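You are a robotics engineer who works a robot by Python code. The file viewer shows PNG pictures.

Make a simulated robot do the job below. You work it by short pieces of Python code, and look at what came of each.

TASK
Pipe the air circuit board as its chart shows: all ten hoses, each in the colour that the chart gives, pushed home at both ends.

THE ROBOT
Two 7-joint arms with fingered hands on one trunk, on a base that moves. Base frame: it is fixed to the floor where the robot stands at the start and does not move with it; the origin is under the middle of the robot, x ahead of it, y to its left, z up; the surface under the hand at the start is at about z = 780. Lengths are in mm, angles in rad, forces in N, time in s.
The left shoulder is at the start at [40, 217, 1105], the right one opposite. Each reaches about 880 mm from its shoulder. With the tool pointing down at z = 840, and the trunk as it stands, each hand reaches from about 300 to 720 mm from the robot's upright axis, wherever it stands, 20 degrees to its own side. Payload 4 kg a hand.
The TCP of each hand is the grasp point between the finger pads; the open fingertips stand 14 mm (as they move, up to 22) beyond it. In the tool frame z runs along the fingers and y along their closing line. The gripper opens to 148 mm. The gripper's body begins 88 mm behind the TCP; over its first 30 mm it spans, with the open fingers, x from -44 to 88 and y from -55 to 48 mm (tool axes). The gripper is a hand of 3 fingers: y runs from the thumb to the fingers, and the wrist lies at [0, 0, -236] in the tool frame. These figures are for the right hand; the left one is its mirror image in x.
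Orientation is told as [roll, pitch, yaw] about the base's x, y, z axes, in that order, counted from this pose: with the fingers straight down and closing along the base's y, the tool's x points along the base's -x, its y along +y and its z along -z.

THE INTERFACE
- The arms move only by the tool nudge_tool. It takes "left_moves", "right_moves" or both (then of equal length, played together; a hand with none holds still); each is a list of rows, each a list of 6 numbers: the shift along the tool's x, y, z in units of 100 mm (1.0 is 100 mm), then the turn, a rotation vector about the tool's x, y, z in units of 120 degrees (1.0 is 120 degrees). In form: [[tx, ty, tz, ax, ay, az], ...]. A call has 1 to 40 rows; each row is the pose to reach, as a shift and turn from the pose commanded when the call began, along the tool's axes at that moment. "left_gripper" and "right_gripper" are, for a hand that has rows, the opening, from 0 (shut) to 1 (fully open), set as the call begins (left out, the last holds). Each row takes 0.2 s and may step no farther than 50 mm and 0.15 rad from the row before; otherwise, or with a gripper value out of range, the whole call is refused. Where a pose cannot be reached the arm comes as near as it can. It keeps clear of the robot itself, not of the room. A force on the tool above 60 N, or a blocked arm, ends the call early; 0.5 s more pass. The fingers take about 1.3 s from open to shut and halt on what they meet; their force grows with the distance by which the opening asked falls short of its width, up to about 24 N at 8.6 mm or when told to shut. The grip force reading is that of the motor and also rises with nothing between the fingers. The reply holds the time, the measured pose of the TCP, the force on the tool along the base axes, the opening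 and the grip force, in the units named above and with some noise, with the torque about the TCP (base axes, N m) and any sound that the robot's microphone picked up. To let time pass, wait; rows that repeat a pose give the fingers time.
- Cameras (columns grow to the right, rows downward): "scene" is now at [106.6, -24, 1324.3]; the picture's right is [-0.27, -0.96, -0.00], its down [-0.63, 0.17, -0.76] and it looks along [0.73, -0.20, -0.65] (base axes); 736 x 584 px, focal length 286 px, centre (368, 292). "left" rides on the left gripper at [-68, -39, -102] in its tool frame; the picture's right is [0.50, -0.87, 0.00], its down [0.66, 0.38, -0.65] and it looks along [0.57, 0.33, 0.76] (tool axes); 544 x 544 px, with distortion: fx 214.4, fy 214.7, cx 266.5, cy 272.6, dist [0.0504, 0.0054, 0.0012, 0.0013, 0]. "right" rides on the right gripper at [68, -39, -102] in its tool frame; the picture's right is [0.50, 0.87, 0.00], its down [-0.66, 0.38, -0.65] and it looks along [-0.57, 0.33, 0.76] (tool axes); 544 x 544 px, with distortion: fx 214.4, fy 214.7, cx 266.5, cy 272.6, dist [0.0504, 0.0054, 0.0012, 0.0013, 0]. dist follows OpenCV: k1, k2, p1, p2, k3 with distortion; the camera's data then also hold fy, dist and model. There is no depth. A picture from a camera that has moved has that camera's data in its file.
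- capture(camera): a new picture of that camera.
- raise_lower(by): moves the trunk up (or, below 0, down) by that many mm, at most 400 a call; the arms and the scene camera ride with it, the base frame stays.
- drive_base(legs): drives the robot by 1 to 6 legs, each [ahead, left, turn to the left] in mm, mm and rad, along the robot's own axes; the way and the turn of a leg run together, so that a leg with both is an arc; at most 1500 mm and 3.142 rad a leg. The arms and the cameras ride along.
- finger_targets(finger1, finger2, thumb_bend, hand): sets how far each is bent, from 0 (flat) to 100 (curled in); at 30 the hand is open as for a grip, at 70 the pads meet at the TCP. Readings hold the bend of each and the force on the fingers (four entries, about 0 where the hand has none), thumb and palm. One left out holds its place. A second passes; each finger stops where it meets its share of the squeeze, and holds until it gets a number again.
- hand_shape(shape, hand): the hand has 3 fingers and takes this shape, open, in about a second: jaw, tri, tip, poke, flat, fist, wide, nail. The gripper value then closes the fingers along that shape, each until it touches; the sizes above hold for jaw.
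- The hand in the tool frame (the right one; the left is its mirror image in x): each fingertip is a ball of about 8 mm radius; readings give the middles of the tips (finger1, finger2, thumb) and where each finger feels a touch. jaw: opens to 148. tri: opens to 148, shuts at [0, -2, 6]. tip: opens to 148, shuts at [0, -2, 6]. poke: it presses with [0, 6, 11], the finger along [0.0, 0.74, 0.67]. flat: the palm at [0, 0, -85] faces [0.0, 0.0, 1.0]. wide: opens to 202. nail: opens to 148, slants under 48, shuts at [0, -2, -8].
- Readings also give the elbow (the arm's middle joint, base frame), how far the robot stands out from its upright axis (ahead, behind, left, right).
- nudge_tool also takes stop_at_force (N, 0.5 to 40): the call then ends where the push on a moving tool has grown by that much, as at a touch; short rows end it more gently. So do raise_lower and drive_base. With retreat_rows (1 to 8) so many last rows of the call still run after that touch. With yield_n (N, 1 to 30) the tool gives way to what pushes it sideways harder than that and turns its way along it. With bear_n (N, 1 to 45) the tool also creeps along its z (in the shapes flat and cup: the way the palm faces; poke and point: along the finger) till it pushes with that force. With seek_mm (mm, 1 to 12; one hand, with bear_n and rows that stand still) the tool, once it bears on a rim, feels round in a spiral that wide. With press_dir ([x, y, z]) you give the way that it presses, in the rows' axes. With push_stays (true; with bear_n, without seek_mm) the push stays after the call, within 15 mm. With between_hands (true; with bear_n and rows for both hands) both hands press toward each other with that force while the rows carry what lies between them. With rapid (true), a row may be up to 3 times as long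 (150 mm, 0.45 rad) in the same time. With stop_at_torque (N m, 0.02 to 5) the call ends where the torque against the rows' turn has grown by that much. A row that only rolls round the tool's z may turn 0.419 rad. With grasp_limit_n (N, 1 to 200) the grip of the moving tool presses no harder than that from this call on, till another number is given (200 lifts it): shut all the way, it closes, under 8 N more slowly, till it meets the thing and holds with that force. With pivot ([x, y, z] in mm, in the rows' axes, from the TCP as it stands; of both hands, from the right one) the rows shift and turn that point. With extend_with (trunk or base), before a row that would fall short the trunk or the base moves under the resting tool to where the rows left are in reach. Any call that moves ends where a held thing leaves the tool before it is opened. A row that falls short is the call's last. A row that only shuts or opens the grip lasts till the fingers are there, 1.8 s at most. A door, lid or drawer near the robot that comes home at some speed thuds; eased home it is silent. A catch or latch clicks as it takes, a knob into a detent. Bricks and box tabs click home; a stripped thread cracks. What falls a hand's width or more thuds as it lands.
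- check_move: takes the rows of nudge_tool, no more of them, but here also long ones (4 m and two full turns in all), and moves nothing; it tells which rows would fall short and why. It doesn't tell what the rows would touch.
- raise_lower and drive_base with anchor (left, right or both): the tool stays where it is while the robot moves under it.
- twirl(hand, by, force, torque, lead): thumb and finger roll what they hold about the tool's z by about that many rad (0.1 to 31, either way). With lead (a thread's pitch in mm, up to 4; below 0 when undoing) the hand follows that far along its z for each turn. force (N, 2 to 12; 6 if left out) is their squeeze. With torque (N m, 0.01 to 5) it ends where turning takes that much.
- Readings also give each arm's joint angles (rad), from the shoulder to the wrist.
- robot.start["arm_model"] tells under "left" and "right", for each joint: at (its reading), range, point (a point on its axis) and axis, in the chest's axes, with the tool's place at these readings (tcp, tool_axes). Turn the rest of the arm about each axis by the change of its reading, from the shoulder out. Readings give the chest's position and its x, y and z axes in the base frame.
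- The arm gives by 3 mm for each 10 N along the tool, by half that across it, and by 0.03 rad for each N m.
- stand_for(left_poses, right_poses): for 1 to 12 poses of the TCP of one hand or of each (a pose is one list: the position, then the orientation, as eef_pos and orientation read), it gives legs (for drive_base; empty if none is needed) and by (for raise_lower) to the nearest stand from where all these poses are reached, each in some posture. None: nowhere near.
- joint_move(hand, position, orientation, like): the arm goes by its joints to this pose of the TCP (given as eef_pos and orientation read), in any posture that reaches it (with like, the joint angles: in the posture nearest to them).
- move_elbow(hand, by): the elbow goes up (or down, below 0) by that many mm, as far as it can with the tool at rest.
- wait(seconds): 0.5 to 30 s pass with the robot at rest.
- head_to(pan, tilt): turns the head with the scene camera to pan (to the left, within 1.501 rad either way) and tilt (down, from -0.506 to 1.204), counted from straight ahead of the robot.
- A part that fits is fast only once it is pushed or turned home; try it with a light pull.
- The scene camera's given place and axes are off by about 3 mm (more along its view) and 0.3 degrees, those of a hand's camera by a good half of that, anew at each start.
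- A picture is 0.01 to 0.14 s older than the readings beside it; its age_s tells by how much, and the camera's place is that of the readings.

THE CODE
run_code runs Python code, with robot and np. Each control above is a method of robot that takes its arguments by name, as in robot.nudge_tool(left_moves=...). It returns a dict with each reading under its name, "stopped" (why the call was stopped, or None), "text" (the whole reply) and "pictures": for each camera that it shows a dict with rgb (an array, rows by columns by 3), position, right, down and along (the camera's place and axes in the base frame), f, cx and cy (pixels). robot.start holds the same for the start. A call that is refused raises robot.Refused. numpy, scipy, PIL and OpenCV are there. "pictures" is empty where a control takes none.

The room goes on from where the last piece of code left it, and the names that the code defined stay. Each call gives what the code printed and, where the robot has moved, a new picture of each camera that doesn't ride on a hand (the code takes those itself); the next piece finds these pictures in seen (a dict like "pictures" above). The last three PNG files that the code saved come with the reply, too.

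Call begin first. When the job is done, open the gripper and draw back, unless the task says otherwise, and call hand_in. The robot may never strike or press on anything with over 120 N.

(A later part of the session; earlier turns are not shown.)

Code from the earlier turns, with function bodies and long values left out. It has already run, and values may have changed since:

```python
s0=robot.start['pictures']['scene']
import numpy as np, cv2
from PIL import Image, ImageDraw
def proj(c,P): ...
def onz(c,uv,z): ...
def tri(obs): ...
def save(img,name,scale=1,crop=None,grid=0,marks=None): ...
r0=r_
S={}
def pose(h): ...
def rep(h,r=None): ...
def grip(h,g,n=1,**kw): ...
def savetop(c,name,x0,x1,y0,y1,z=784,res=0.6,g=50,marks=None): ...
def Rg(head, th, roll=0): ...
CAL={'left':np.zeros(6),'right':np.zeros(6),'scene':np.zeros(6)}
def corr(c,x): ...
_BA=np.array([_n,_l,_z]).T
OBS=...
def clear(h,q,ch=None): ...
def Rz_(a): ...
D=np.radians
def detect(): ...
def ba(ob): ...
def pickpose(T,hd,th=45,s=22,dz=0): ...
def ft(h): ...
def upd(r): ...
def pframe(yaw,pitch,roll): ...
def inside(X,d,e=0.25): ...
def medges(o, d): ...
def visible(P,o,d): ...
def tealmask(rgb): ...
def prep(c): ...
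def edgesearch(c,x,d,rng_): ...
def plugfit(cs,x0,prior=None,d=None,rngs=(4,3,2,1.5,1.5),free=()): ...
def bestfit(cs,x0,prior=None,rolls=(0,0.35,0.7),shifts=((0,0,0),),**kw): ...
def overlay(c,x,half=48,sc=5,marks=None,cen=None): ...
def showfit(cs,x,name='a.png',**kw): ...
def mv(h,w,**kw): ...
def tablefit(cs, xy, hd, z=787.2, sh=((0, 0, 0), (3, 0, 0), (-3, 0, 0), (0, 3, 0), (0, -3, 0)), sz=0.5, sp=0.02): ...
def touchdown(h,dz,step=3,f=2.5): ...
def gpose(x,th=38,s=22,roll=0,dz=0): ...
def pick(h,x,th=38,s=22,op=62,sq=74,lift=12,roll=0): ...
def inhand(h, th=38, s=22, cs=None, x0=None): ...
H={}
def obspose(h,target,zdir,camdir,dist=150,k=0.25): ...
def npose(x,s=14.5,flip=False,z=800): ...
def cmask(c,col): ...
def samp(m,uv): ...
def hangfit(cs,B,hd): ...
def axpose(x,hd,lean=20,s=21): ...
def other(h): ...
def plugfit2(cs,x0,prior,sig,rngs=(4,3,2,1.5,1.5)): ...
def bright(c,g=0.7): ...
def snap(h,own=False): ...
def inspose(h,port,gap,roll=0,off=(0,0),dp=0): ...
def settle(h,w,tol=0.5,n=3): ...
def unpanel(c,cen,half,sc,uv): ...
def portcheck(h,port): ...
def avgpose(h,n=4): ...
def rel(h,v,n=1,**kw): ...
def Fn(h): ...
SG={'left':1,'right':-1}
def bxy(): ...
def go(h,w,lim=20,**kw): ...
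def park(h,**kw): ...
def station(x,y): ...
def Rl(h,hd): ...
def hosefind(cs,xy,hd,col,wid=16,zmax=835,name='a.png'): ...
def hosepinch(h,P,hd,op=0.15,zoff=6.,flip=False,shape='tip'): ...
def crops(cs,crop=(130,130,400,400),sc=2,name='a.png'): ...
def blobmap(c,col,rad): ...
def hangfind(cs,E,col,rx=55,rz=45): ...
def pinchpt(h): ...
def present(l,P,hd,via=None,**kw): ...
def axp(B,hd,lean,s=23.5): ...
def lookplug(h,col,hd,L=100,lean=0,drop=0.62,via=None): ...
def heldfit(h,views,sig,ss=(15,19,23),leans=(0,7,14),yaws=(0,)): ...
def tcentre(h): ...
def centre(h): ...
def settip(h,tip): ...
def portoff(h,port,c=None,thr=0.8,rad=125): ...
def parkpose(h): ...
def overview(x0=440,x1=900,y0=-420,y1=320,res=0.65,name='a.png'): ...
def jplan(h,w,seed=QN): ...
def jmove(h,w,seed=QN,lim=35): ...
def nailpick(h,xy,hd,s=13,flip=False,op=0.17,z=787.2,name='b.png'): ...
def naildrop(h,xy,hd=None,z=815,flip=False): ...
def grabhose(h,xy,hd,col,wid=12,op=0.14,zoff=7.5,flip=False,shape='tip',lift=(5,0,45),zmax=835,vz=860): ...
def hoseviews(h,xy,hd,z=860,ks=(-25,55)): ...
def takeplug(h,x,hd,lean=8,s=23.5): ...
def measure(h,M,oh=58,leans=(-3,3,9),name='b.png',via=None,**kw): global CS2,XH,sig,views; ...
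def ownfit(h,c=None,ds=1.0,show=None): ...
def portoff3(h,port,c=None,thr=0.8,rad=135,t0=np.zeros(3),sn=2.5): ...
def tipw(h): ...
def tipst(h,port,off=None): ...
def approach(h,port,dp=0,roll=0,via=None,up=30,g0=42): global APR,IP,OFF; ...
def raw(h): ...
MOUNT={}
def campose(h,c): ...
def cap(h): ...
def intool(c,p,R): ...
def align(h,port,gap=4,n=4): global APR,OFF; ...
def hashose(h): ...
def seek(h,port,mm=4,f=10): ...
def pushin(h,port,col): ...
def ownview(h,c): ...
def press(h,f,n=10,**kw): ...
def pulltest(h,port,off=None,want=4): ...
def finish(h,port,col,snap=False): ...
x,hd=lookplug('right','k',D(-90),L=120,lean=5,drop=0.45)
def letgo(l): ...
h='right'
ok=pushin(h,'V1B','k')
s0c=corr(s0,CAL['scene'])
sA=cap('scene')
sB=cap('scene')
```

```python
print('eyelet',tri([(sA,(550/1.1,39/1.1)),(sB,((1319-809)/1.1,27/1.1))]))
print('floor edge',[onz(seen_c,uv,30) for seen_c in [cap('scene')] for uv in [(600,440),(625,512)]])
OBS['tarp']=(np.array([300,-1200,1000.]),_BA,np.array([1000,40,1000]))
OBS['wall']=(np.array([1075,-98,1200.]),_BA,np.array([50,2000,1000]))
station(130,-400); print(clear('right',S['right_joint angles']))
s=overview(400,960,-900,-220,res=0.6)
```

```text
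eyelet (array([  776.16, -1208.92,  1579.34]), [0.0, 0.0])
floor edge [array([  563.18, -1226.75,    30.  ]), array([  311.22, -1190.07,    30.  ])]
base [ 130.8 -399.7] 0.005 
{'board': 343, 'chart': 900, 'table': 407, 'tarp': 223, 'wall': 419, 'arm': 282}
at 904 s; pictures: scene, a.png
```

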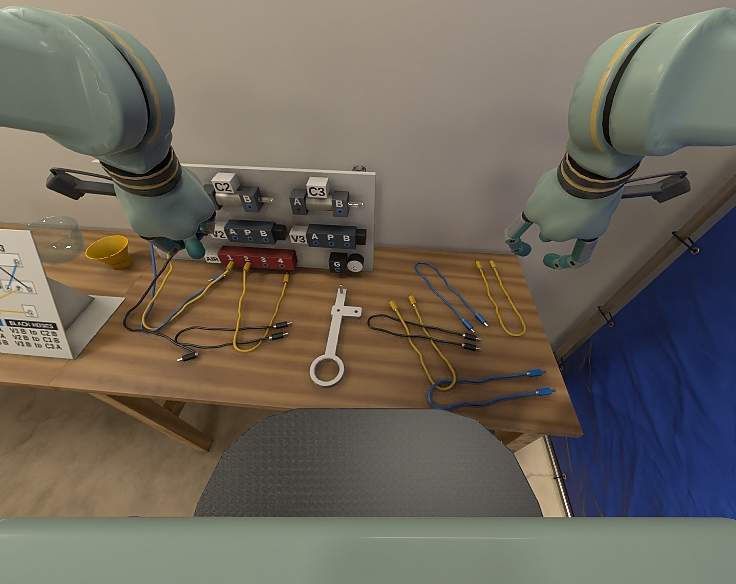

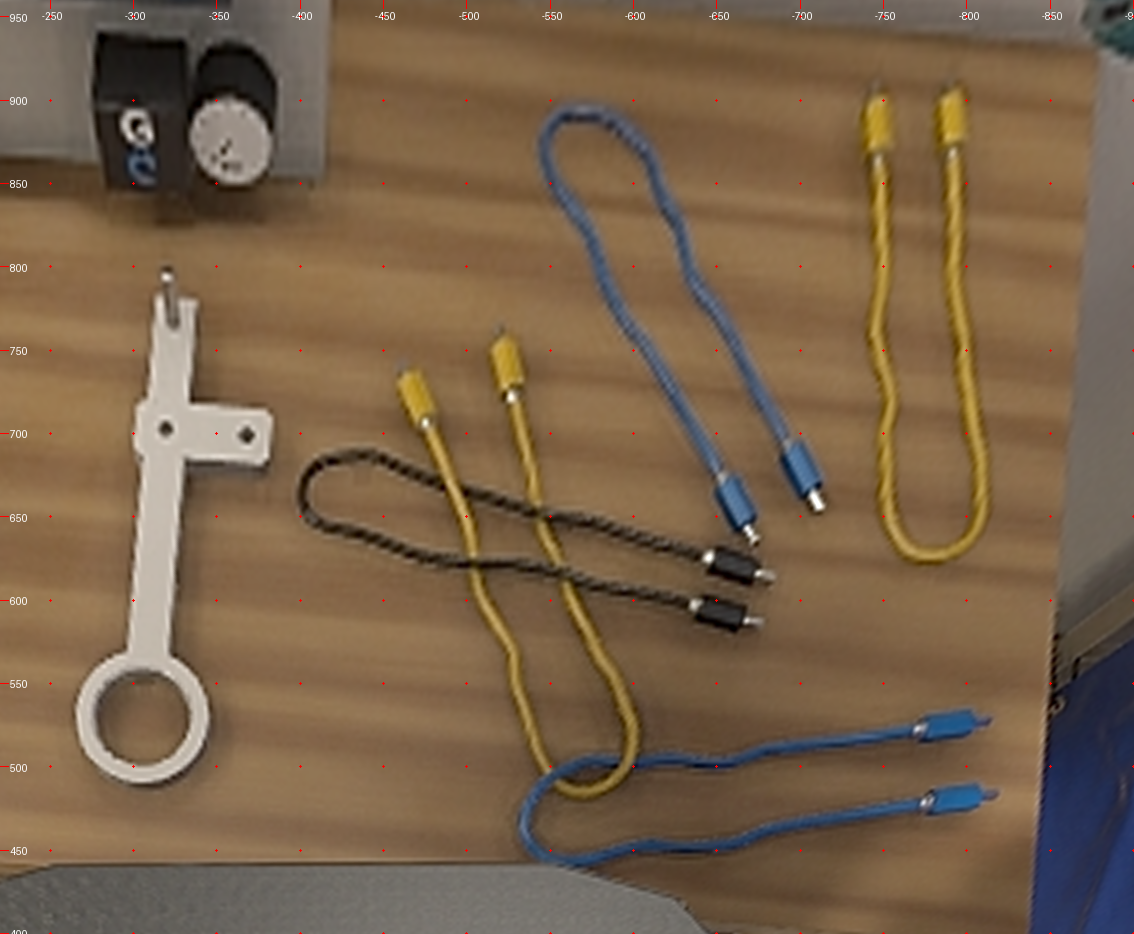

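```python
station(140,-480)
h='right'; go(h,([660,-740,1020],Rl(h,0)))
P,hh=grabhose(h,(745,-746),D(3),'y',wid=10,lift=(-10,0,50))
```

```text
base [ 138.7 -479. ] 0.001 
hose [ 745.09 -747.75  785.  ] hd 13 slope 0 score 0.48
down [-0.33  2.52 -1.2 ] None
w 0.0 15.4 [[5.3, 2.8, 5.9], [-4.4, 4.5, 7.1], [-0.1, -6.7, 7.6]]
[0.3, 0.2, 0.5]
at 923 s; pictures: scene, b.png
```

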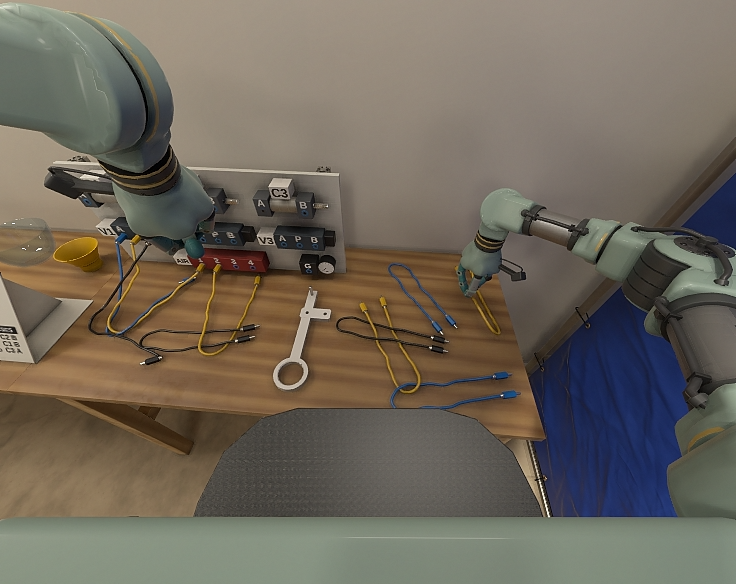

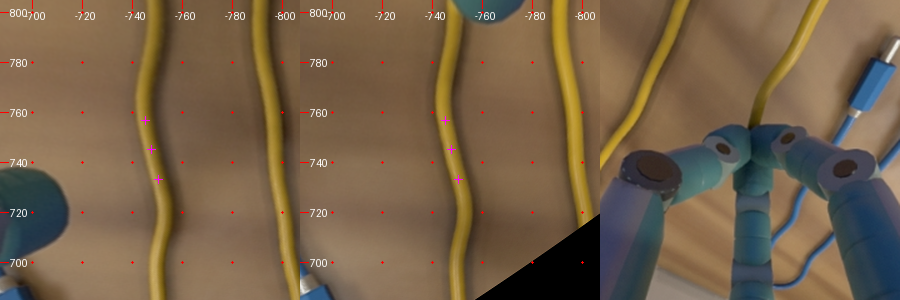

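```python
print(S['chest position'],S['trunk travel left (down, up)'])
go(h,[([725,-735,980],Rl(h,D(25))),([680,-700,1160],Rl(h,D(70)))],step=12,astep=0.06)
r=upd(robot.raise_lower(by=110)); upd(robot.wait(seconds=1.5)); rep(h,r); print(S['chest position'],S['right_joint angles'])
```

```text
[146.7, -480.5, 1196.7] [-368.0, 138.0]
right p [ 680.9 -698.5 1271.6] o [0.002, 0.004, 1.218] F [0.3, 0.7, -0.4] w 0.0 gf 14.7 | 
[147.2, -480.6, 1305.3] [1.962, 0.593, -1.567, 1.393, 2.721, -2.337, -1.086]
at 934 s; pictures: scene
```

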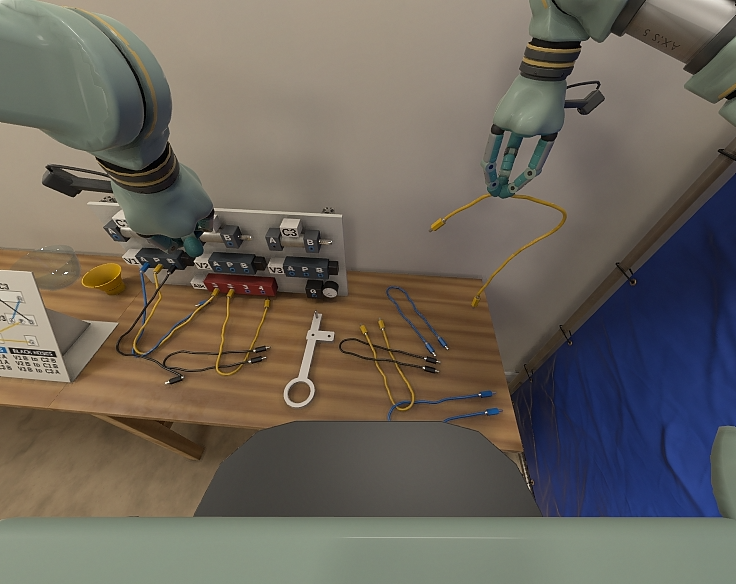

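```python
station(135,-100); upd(robot.wait(seconds=1))
go(h,([665,-170,1260],Rl(h,D(85))),step=10)
r=upd(robot.raise_lower(by=-125)); print(S['chest position'])
go(h,([660,-165,915],Rl(h,D(85))),step=12); upd(robot.wait(seconds=1))
x,hd=lookplug('left','y',D(80),L=117,lean=15,drop=0.55)
```

```text
base [136.4 -92.9] -0.0 
[141.6, -91.9, 1180.9]
blob [689.34 -80.85 807.05] 0.68
hang [691.44 -76.93 792.14] [ 0.11  0.1  -0.99] 0.62
rel [  25.86   84.63 -101.35] hd 73
at 959 s; pictures: scene, a.png
```

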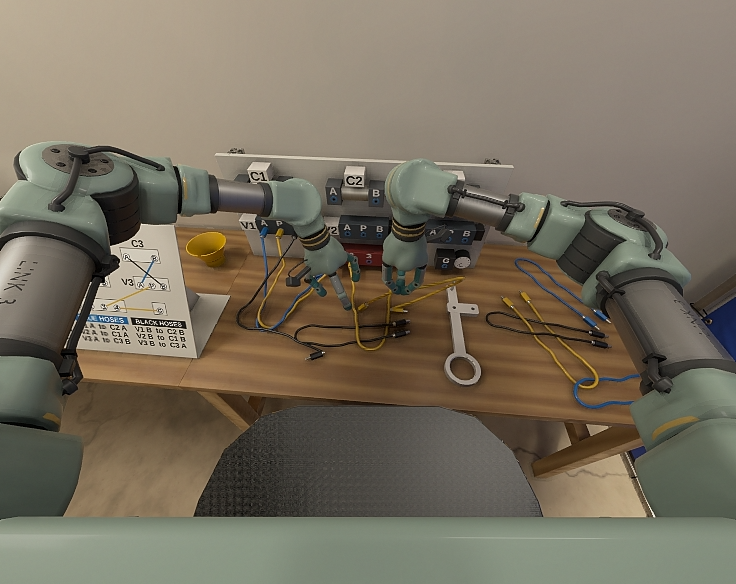

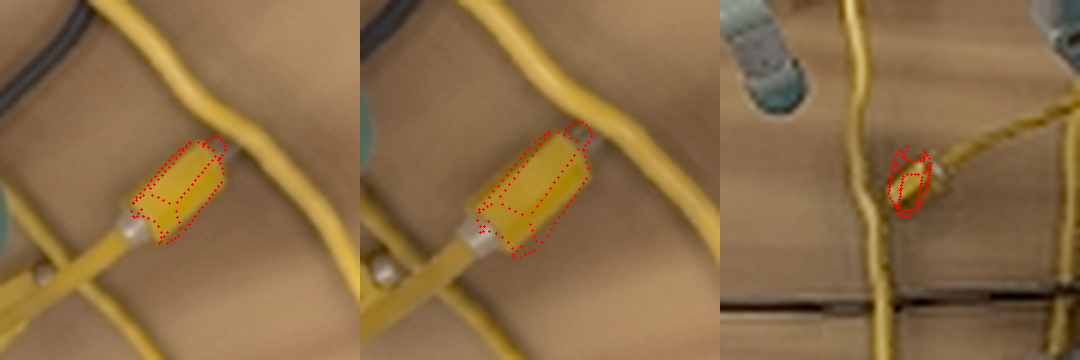

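```python
p,R=pose('left'); go('left',(p+[0,40,60],R))
go('right',([660,-165,975],Rl('right',D(85))),step=12); upd(robot.wait(seconds=1))
x,hd=lookplug('left','y',D(75),L=110,lean=15,drop=0.75)
```

```text
blob [685.11 -83.19 857.7 ] 0.82
hang [687.39 -85.64 843.18] [ 0.09  0.04 -0.99] 0.55
rel [  24.63   81.19 -111.5 ] hd 73
at 967 s; pictures: scene, a.png
```

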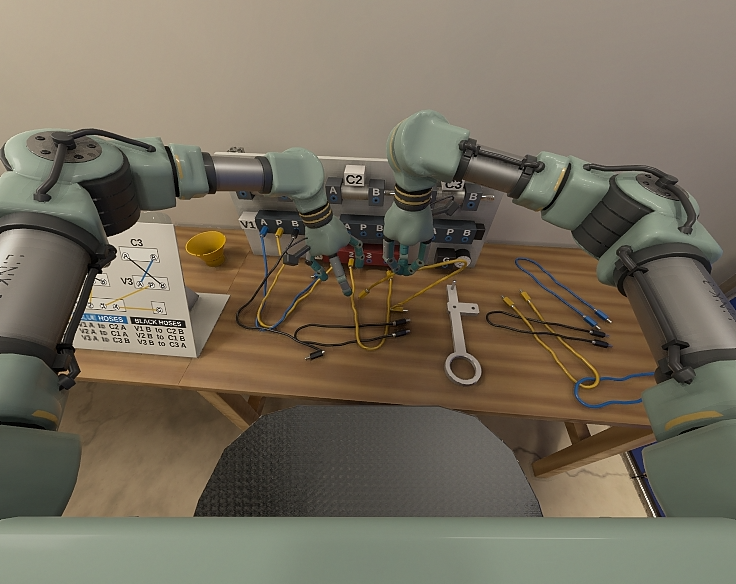

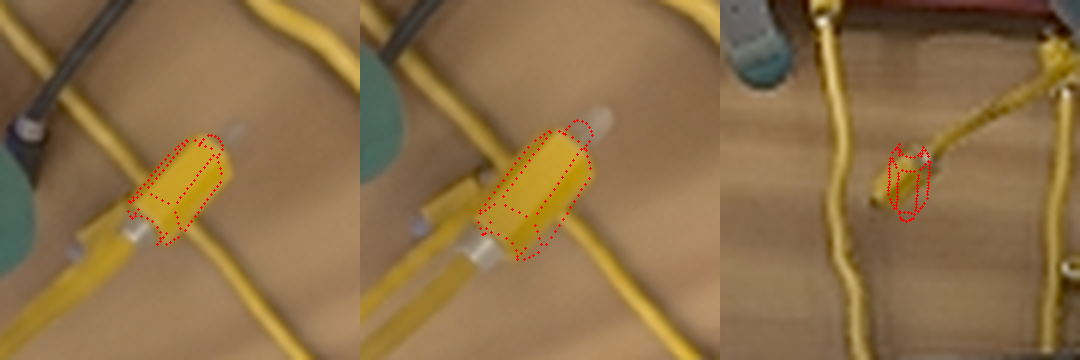

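```python
def hangfit(cs,B,hd,tilts=(0,),sp=0.05):
    out=[]
    for t in tilts:
        a=pframe(hd,D(-89+t),0)[:,0]; x0=np.r_[B+14.6*a,hd,D(-89+t),0]
        out.append(bestfit(cs,x0,prior=lambda x:(pframe(*x[3:6])[:,0]-a)/(sp if t==0 else 0.2),shifts=((0,0,0),(3,0,0),(-3,0,0)),rolls=(0,0.5)))
    x,s=max(out,key=lambda o:o[1]); a=pframe(*x[3:6])[:,0]
    print('hang',x[:3],a,'tilt',round(np.degrees(np.arccos(-a[2]))),round(s,2)); return x
h='left'; c2=cap(h); sc=cap('scene'); p,R=pose(h); go(h,(p+[-45,10,10],R)); upd(robot.wait(seconds=0.5)); c1=cap(h)
x=hangfit([c1,c2,sc],np.array([685,-83,857.7]),D(73),tilts=(25,40,55))
Image.fromarray(np.hstack([overlay(bright(c1),x,45,4),overlay(bright(c2),x,45,4),overlay(bright(sc),x,30,6)])).save('a.png')
```

```text
hang [686.44 -78.38 846.93] [ 0.15  0.45 -0.88] tilt 28 0.59
at 969 s; pictures: scene, a.png
```

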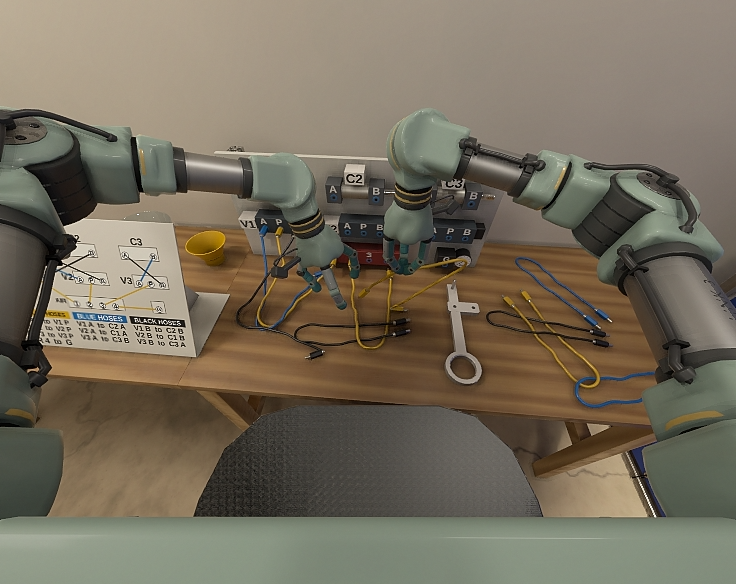

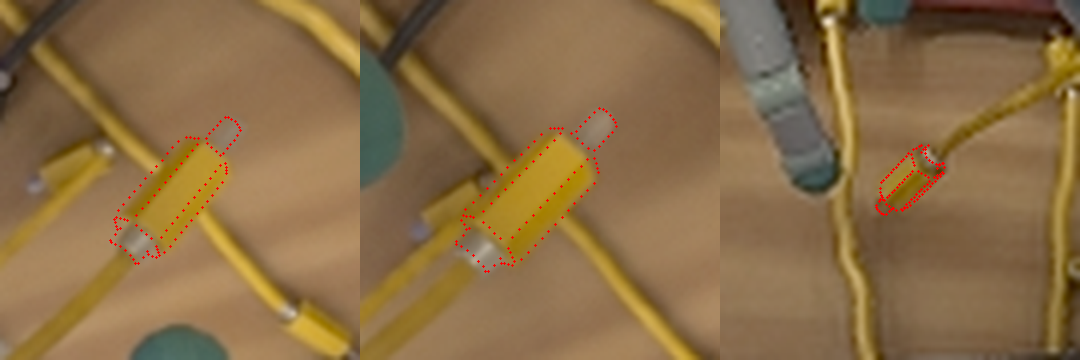

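```python
lib22=r'''
def takeplug(h,x,hd,lean=10,s=23.,tries=3):
    R=Rg(hd,D(-lean)); ax=lambda x:pframe(*x[3:6])[:,0]; a0=ax(x)
    gp=lambda x:x[:3]-s*ax(x)-R@np.array([0,0,5.5])
    sh=((0,0,0),(0,3,0),(0,-3,0),(0,0,3),(0,0,-3)); p=gp(x)
    go(h,(p-R[:,2]*48,R),grip=0.27,lim=8); go(h,(p-R[:,2]*24,R),step=12,lim=8); upd(robot.wait(seconds=0.5))
    c1=cap(h); x2,sc=bestfit([c1,cap('scene')],x,prior=lambda y:np.r_[(ax(y)-a0)/0.05,(y[:3]-x[:3])/2.5],shifts=sh,rolls=(0,0.5))
    e=gp(x2)-p; print('refit',e,round(sc,2))
    if np.linalg.norm(e)>7: Image.fromarray(overlay(bright(c1),x2)).save('a.png'); raise RuntimeError('check')
    x=x2; go(h,(gp(x),R),step=8,lim=8)
    for k in range(tries):
        upd(robot.wait(seconds=1.)); c2=cap(h)
        x2,sc=bestfit([c2],x,prior=lambda y:np.r_[(ax(y)-a0)/0.04,(y[2]-x[2])/0.7],shifts=sh,rolls=(0,0.5))
        e=gp(x2)-campose(h,c2)[0]; print('recentre',e,round(sc,2))
        if 1.0<np.linalg.norm(e)<9: rel(h,e)
        grip(h,0,n=6,grasp_limit_n=8); grip(h,0,n=5,grasp_limit_n=200)
        try: tc,rad=tcentre(h)
        except Exception: tc,rad=np.array([9,9,9.]),0
        print('w',S[h+'_gripper_width'],S[h+'_finger forces'][:2],'centre',tc,round(rad,1))
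        Image.fromarray(np.hstack([overlay(bright(c2),x2,40,3.5),np.array(save(bright(cap(h)),None,3.5,(226,200,306,280)))])).save('a.png')
        if 9.8<S[h+'_gripper_width']<15 and min(S[h+'_finger forces'][:2])>12 and np.linalg.norm(tc[:2])<3: return
        if k<tries-1: grip(h,0.27,n=3); x=x2
    raise RuntimeError('bad grip')
'''
open('lib22.py','w').write(lib22); exec(lib22)
takeplug('left',x,D(72),lean=13,s=21,tries=1)
print(S['left_touch'])
```

```text
refit [ 1.6  -3.67 -3.41] 0.56
recentre [ 0.32  1.43 -1.22] 0.63
w 12.6 [21.4, 21.3] centre [0.95 0.42 4.33] 7.5
[[-5.7, 4.0, 3.8], [7.7, 3.8, 4.4], [0.3, -7.1, 4.8]]
at 979 s; pictures: scene, a.png
```

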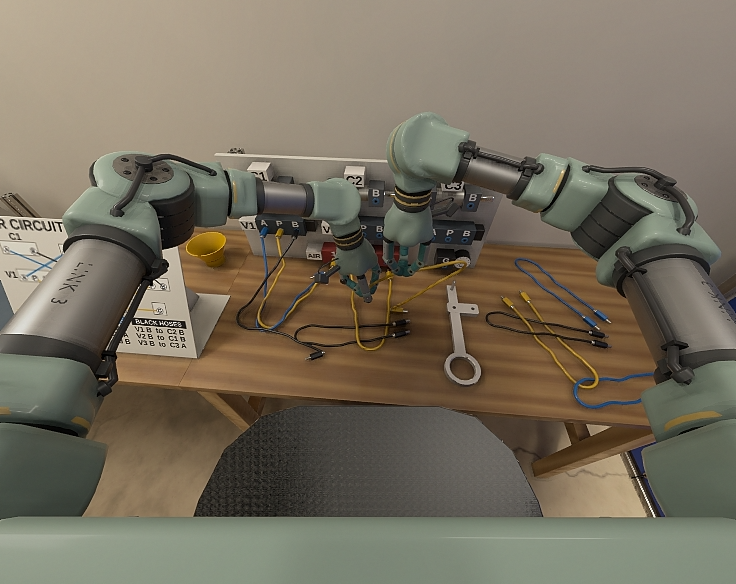

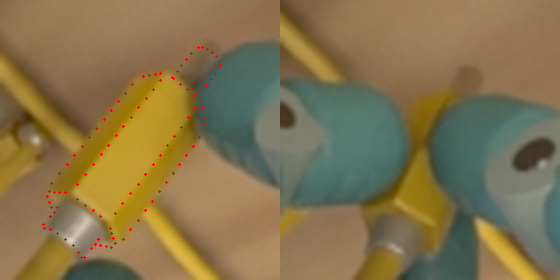

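```python
def letgo(l):
    grip(l,0.25,n=3); p,R=pose(l); s=SG[l]; mv(l,[(p+[-5,s*10,35],R),(np.r_[min(p[0]-30,610),min(p[1]+s*40,165),p[2]+60],R)])
letgo('right')
measure('left',(690,-70,905),oh=50,leans=(12,20,28,35))
park('right')
```

```text
top [(np.float64(0.61), [0.6, -4.7, 35.7]), (np.float64(0.54), [0.4, -6.3, 35.2]), (np.float64(0.5), [0.9, -9.2, 39.4])]
held: s 19.5 yaw -1.2 pitch 6.6 score 0.61 shifts [ 0.78 -0.7  -0.51 -0.6  -0.22 -0.06] tip [ 0.62 -4.51 35.79]
right [0.866, 0.86, -1.19, 2.035, 0.838, -0.571, 1.374]
at 1015 s; pictures: scene, b.png
```

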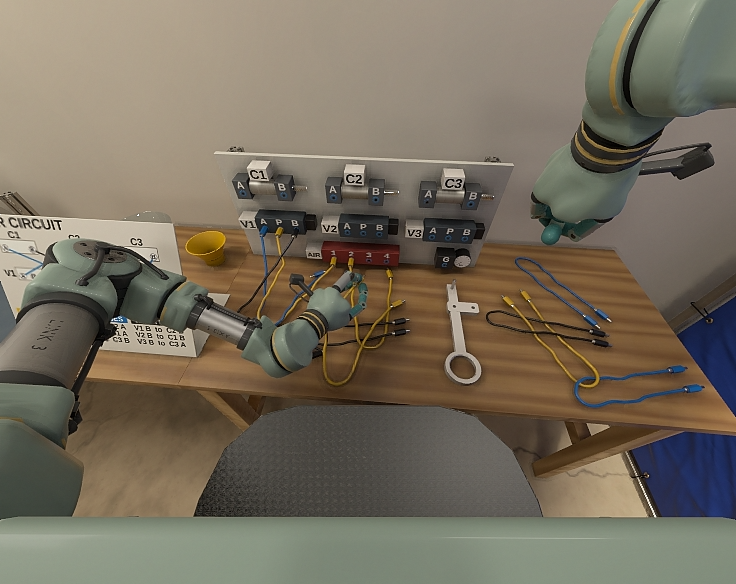

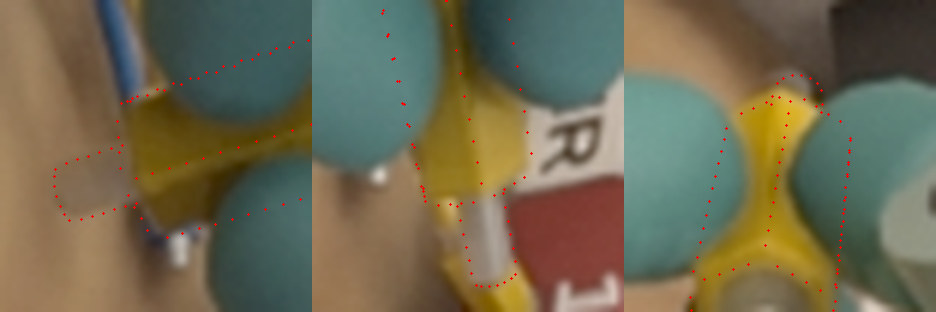

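```python
h='left'; settip(h,(0.0,-4.4,35.8))
approach(h,'A3',dp=4,up=30)
ok=pushin(h,'A3','y')
if ok: park(h); s=overview(440,880,-420,320,res=0.7,name='b.png')
```

```text
off3 n,l,z [ 1.24  0.99 -0.19] ['A3', 'V2P', 'V2B'] res 0.07
off3 n,l,z [1.59 0.78 1.19] ['V2P', 'V2B'] res 0.1
  err n,l,z [-1.15  0.48 -0.43]
off3 n,l,z [ 0.97  1.08 -0.4 ] ['V2P', 'V2B'] res 0.14
  err n,l,z [ 0.73 -0.05  0.33]
tip depth 4.3 lat -0.5 z -0.5 F [-0.6 -1.1  1.2]
press 19 heard: snap tip depth 13.3 lat -1.6 z -1.5 F [-13.   -0.1   2.1]
press 21  tip depth 13.7 lat -1.6 z -1.6 F [-20.6   0.8   2.4]
tip depth 13.5 lat 0.7 z -1.2 F [ 3.9 -3.9 -2.8]
pull ok True
at 1056 s; pictures: scene, a.png, b.png
```

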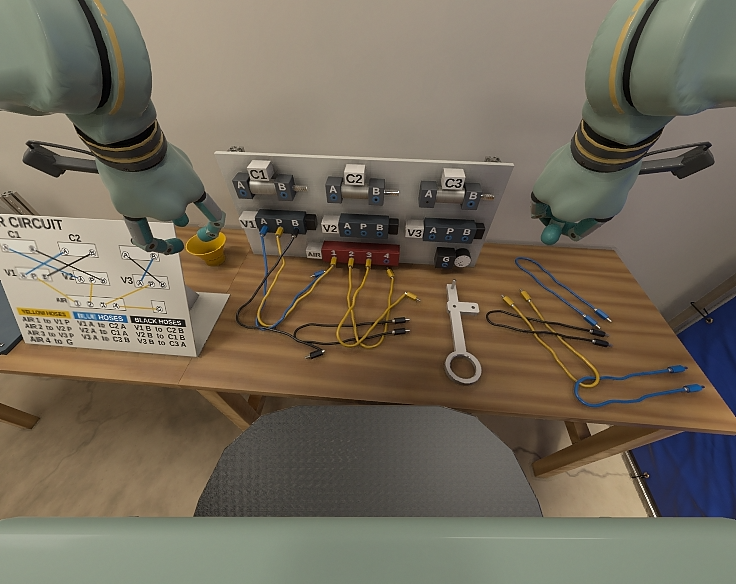

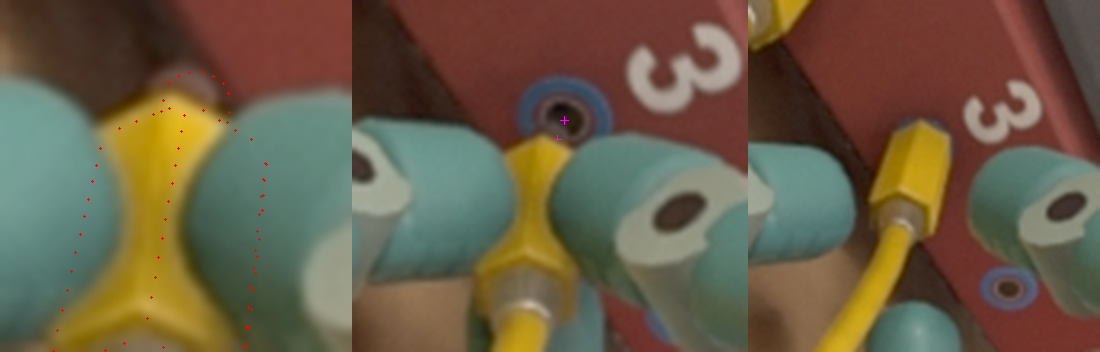

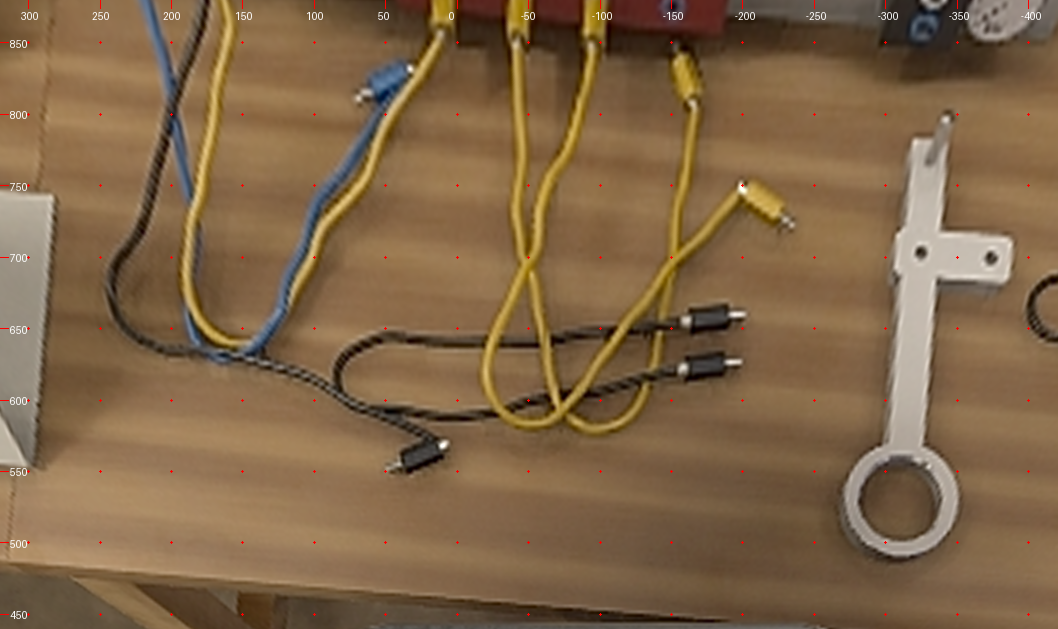

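```python
station(140,-400)
h='right'; go(h,[([640,-620,1060],Rl(h,D(-40))),([720,-600,1000],Rl(h,D(-140)))])
P,hh=grabhose(h,(768,-593),D(-147),'b',wid=10,lift=(-5,0,50))
```

```text
base [ 138.8 -401.9] -0.0 
hose [ 769.09 -594.68  788.  ] hd -147 slope 0 score 0.28
down [-0.52 -0.11  0.3 ] None
w 0.0 15.1 [[4.5, 3.3, 6.7], [-3.7, 2.9, 6.0], [-0.2, -6.7, 5.6]]
[-0.3, -0.4, -0.4]
at 1079 s; pictures: scene, b.png
```

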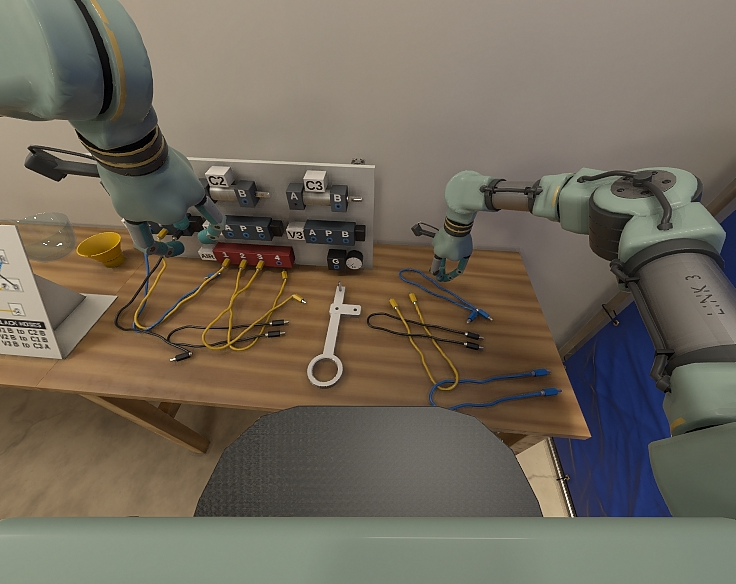

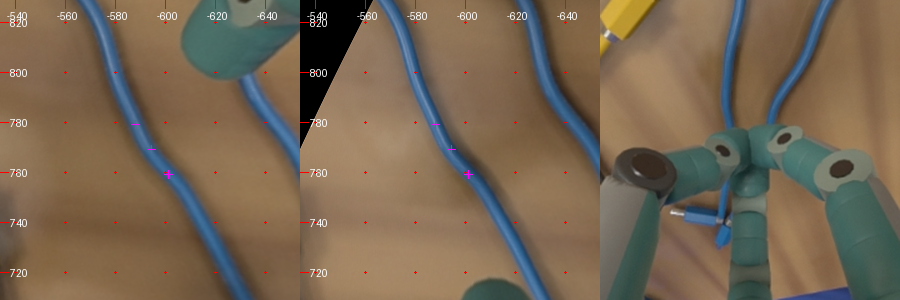

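```python
def heldcheck(h,dv=(0,0,25),name='a.png'):
    ca=cap(h); p,R=pose(h); go(h,(p+np.array(dv),R),step=10); upd(robot.wait(seconds=0.5)); cb=cap(h); s=cap('scene'); u=proj(s,pose(h)[0]).astype(int)
    Image.fromarray(np.hstack([np.array(save(c,None,1.4,(140,110,390,360))) for c in (ca,cb)]+[np.array(save(s,None,2.5,(u[0]-70,u[1]-50,u[0]+70,u[1]+90)))])).save(name)
heldcheck(h)
```

```text
at 1081 s; pictures: scene, a.png
```

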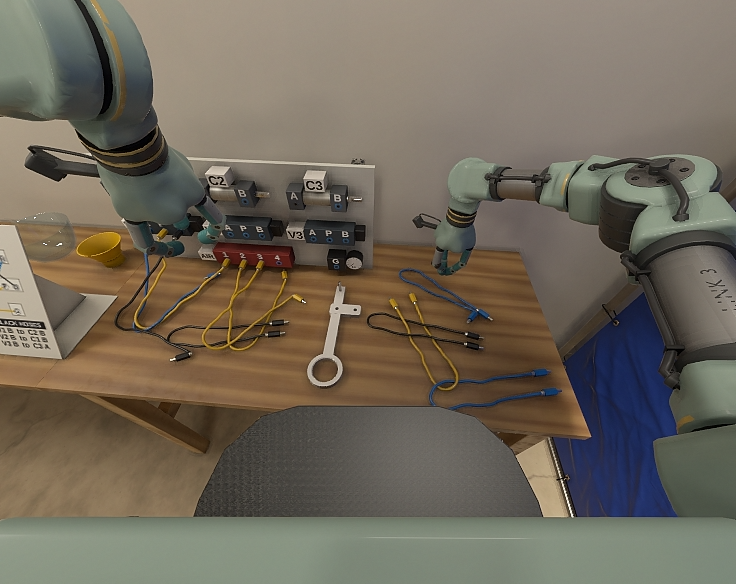

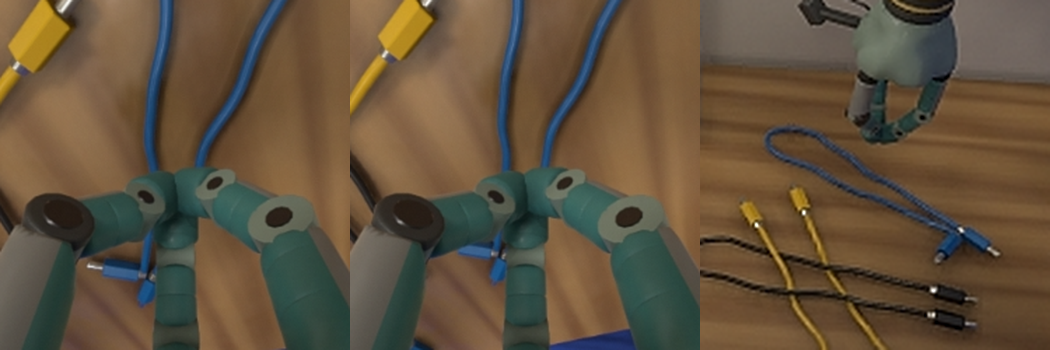

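```python
cs=hoseviews(h,(770,-600),D(-140))
savetop(bright(cs[0],0.8),'a.png',640,920,-740,-500,z=783.5,res=0.45,g=20)
```

```text
at 1084 s; pictures: scene, a.png
```

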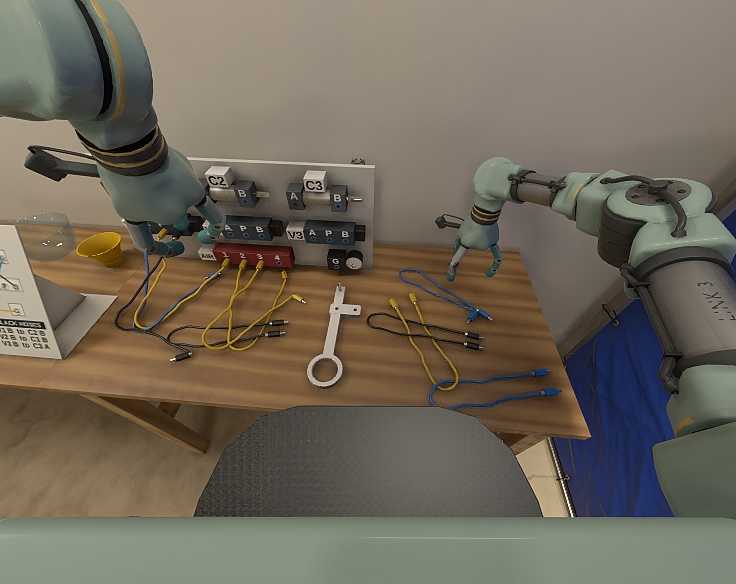

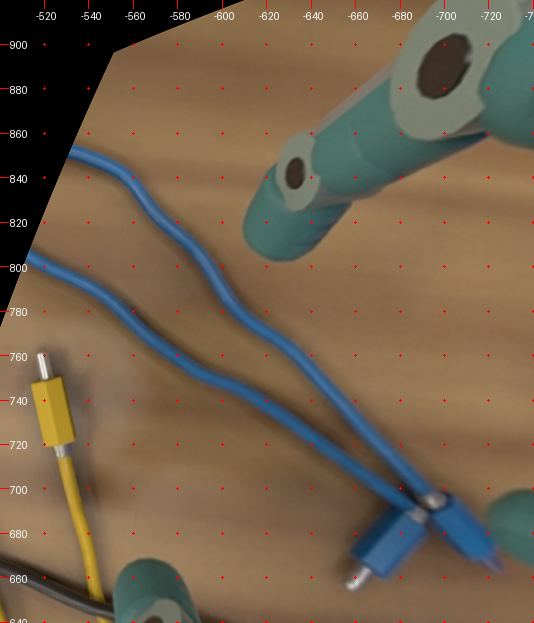

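```python
def hosepinch(h,P,hd,op=0.15,zoff=6.,flip=False,shape=None):
    shape=shape or ('nail' if P[2]<789.5 else 'tip')
    if S[h+'_shape']!=shape: upd(robot.hand_shape(shape=shape,hand=h))
    R=Rl(h,hd+(np.pi if flip else 0)); p=np.array(P,float)-R@np.array([0,-3,zoff if shape=='tip' else -6]); zmin=795.5 if shape=='tip' else 779.5
    low=p[2]<zmin+1 or shape=='nail'; p[2]=zmin+1 if low else p[2]
    go(h,(p+[0,0,36],R),grip=op); go(h,(p+[0,0,14],R))
    r=touchdown(h,20 if low else pose(h)[0][2]-p[2],step=3,f=2.5)
    print(shape,'down',pose(h)[0]-p)
    r=grip(h,0,n=8,grasp_limit_n=6 if shape=='nail' else 15,**(dict(bear_n=3) if low else {}))
    r=grip(h,0,n=3,grasp_limit_n=12 if shape=='nail' else 15,**(dict(bear_n=2) if low else {}))
    print('w',S[h+'_gripper_width'],S[h+'_gripper_force'],S[h+'_fingertips'])
P,hh=hosefind(cs,(751,-591),D(-117),'b',wid=8,name=None,zmax=790)
hosepinch(h,P,hh,op=0.15,shape='nail')
p,R=pose(h); go(h,(p+[0,0,40],R),step=8); print(S['right_fingertips']); heldcheck(h)
```

```text
hose [ 751.89 -591.45  784.  ] hd -117 slope 0 score 0.27
nail down [-0.56  1.32 -0.4 ]
w 2.5 12.0 [[7.7, 6.2, -8.8], [-6.6, 5.5, -10.0], [-0.3, -10.4, -7.0]]
[[7.7, 6.2, -8.8], [-6.6, 5.5, -10.0], [0.9, -9.7, -8.3]]
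at 1096 s; pictures: scene, a.png
```

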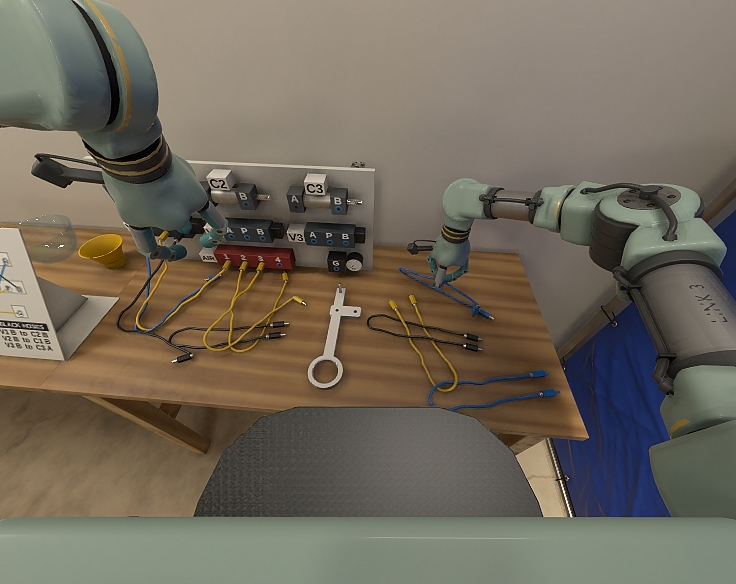

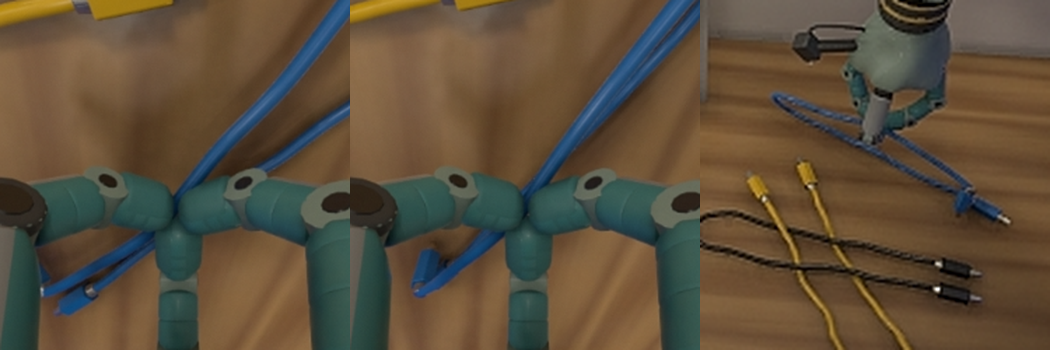

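```python
def pinchpt(h):
    p,R=pose(h); return p+R@[0,-2,6 if S[h+'_shape']!='nail' else -6]
def lookplug(h,col,hd,L=115,lean=12,drop=0.6,via=None,tilts=(0,25,45),rx=55):
    l=other(h); pp=pinchpt(l); d=np.array([np.cos(hd),np.sin(hd),0])
    E=pp+d*L*0.83-[0,0,L*drop+14]
    p,R=axp(E,hd,lean); 
    if S[h+'_shape']!='tip': upd(robot.hand_shape(shape='tip',hand=h))
    w1=(p+d*60+[-20,0,75],R); w2=(p+d*45+[0,0,25],R)
    go(h,(via or [])+[(w1[0]+d*50+[0,0,30],R),w1],grip=0.55); upd(robot.wait(seconds=0.5)); c1=cap(h); sc=cap('scene')
    go(h,w2); upd(robot.wait(seconds=0.5)); c2=cap(h)
    B=hangfind([c1,c2,sc],E,col,rx=rx); v=B-pp; hd2=np.arctan2(v[1],v[0]); hd2=hd+(hd2-hd+np.pi)%(2*np.pi)-np.pi
    x=hangfit([c1,c2,sc],B,hd2,tilts=tilts); print('rel',v,'hd',round(np.degrees(hd2)))
    Image.fromarray(np.hstack([overlay(bright(c1),x,45,3.4),overlay(bright(c2),x,45,3.4),overlay(bright(sc),x,30,5.1)])).save('a.png')
    return x,hd2
go(h,[([735,-610,980],Rl(h,D(-110))),([690,-610,1140],Rl(h,D(-60))),([670,-600,1140],Rl(h,D(20))),([670,-600,1140],Rl(h,D(75)))],step=12,astep=0.07)
r=upd(robot.raise_lower(by=70)); upd(robot.wait(seconds=1.)); ims=[np.array(save(cap('scene'),None,1,(300,120,660,420)))]
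station(135,-60); upd(robot.wait(seconds=1))
go(h,([650,-110,1200],Rl(h,D(85))),step=10); ims.append(np.array(save(cap('scene'),None,1,(200,120,560,420))))
r=upd(robot.raise_lower(by=1180-S['chest position'][2]))
go(h,([655,-110,945],Rl(h,D(85))),step=12); upd(robot.wait(seconds=1))
Image.fromarray(np.hstack(ims)).save('b.png')
x,hd=lookplug('left','b',D(80),L=115)
```

```text
base [135.6 -60.3] -0.001 
blob [663.08 -14.6  875.19] 0.61
hang [662.98 -13.79 868.48] [ 0.  0. -1.] tilt 0 0.7
rel [  7.57  95.   -76.  ] hd 85
at 1134 s; pictures: scene, b.png, a.png
```

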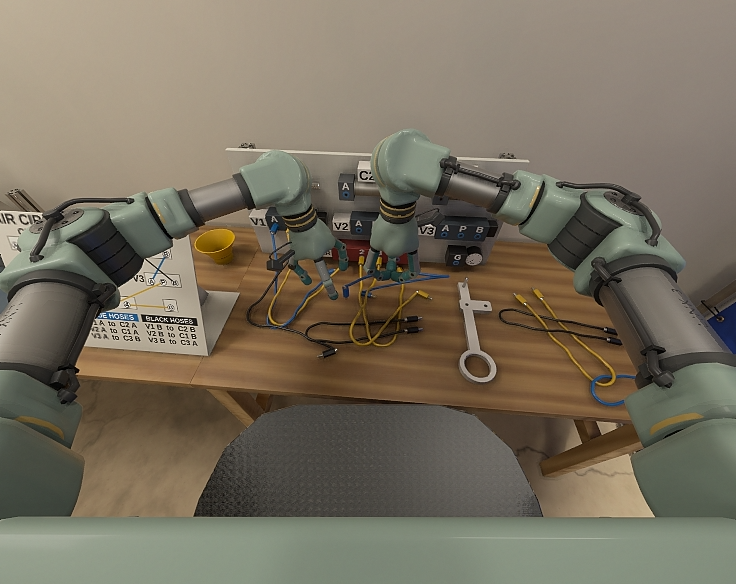

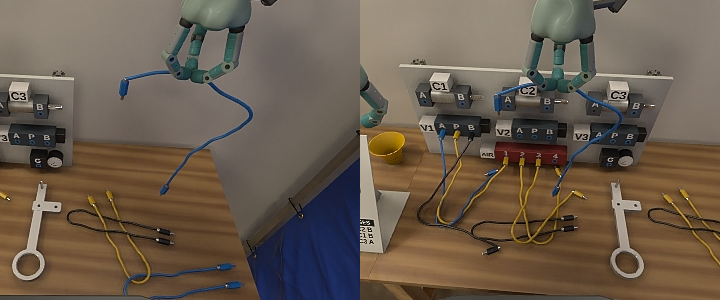

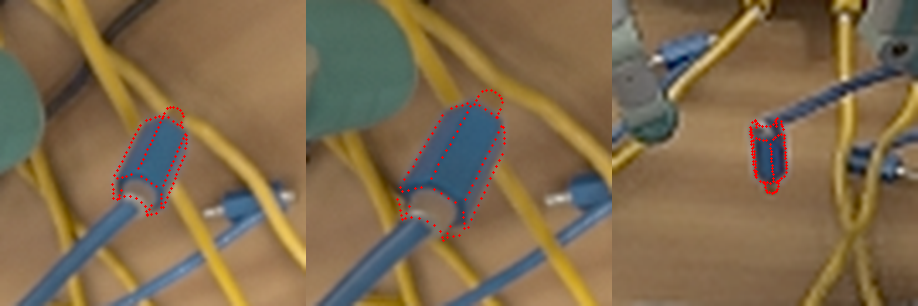

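```python
takeplug('left',x,D(85),lean=14)
letgo('right')
measure('left',(690,-30,925),oh=50,leans=(0,6,12))
park('right')
```

```text
refit [ 0.33 -0.74 -0.51] 0.7
recentre [-2.34 -0.35 -1.12] 0.68
w 9.1 [20.4, 20.3] centre [0.46 4.54 5.3 ] 7.5
recentre [0.12 0.76 0.8 ] 0.69
w 12.0 [20.7, 20.5] centre [ 0.85 -0.08  4.9 ] 7.1
top [(np.float64(0.59), [1.3, -3.7, 40.1]), (np.float64(0.55), [1.7, -6.1, 39.7]), (np.float64(0.53), [1.3, -3.7, 40.0])]
held: s 23.6 yaw -0.9 pitch 6.1 score 0.59 shifts [-0.31  1.06  1.26 -0.83 -0.24 -0.  ] tip [ 1.33 -3.56 40.31]
right [0.908, 0.838, -1.148, 2.073, 0.925, -0.679, 1.398]
at 1178 s; pictures: scene, a.png, b.png
```

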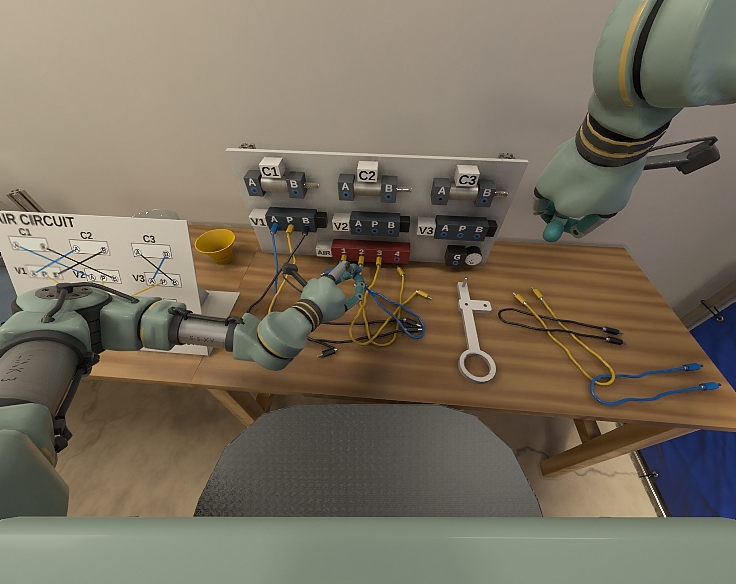

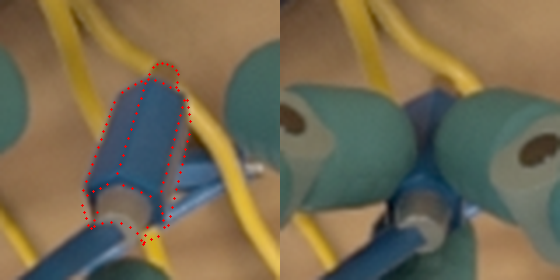

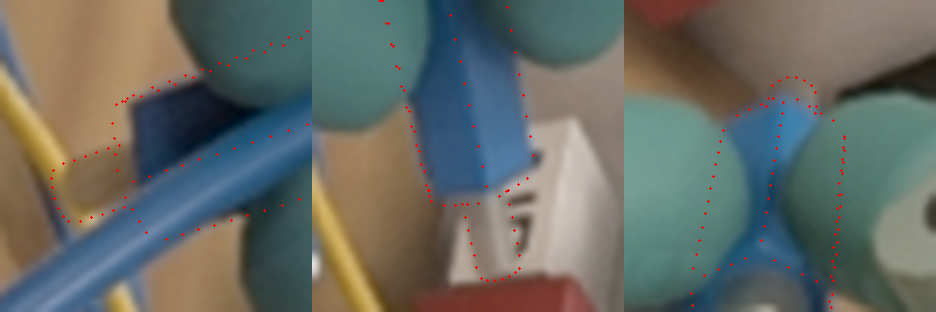

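```python
def shorten(h,dz):
    T=H[h][0]+12*H[h][1]; v=T-MOUNT[h][0]; settip(h,T-v/v[2]*dz); print('tip',H[h][0]+12*H[h][1])
h='left'; shorten(h,1.8)
approach(h,'V2A',dp=0,up=10)
ok=pushin(h,'V2A','b')
if ok: park(h); s=overview(480,880,-330,300,res=0.6,name='b.png')
```

```text
tip [ 0.44 -4.   38.51]
off3 n,l,z [-0.14 -0.29  0.5 ] ['V2A', 'C2A', 'C2B'] res 0.37
off3 n,l,z [ 0.02  0.3  -0.12] ['V2B', 'C2A', 'C2B'] res 0.17
  err n,l,z [ 2.43  2.92 -1.16]
off3 n,l,z [0.43 0.43 0.84] ['V2B', 'C2A', 'C2B'] res 0.14
  err n,l,z [0.64 0.18 0.2 ]
tip depth 6.3 lat 0.8 z -1.8 F [-0.9  0.6  1.3]
press 19 heard: snap tip depth 13.5 lat 0.0 z -2.7 F [-13.7   2.4   2.9]
press 21  tip depth 13.7 lat -0.1 z -2.8 F [-20.7   4.    4.4]
tip depth 12.1 lat 0.7 z -2.0 F [4.1 1.4 1.5]
pull ok True
at 1212 s; pictures: scene, a.png, b.png
```

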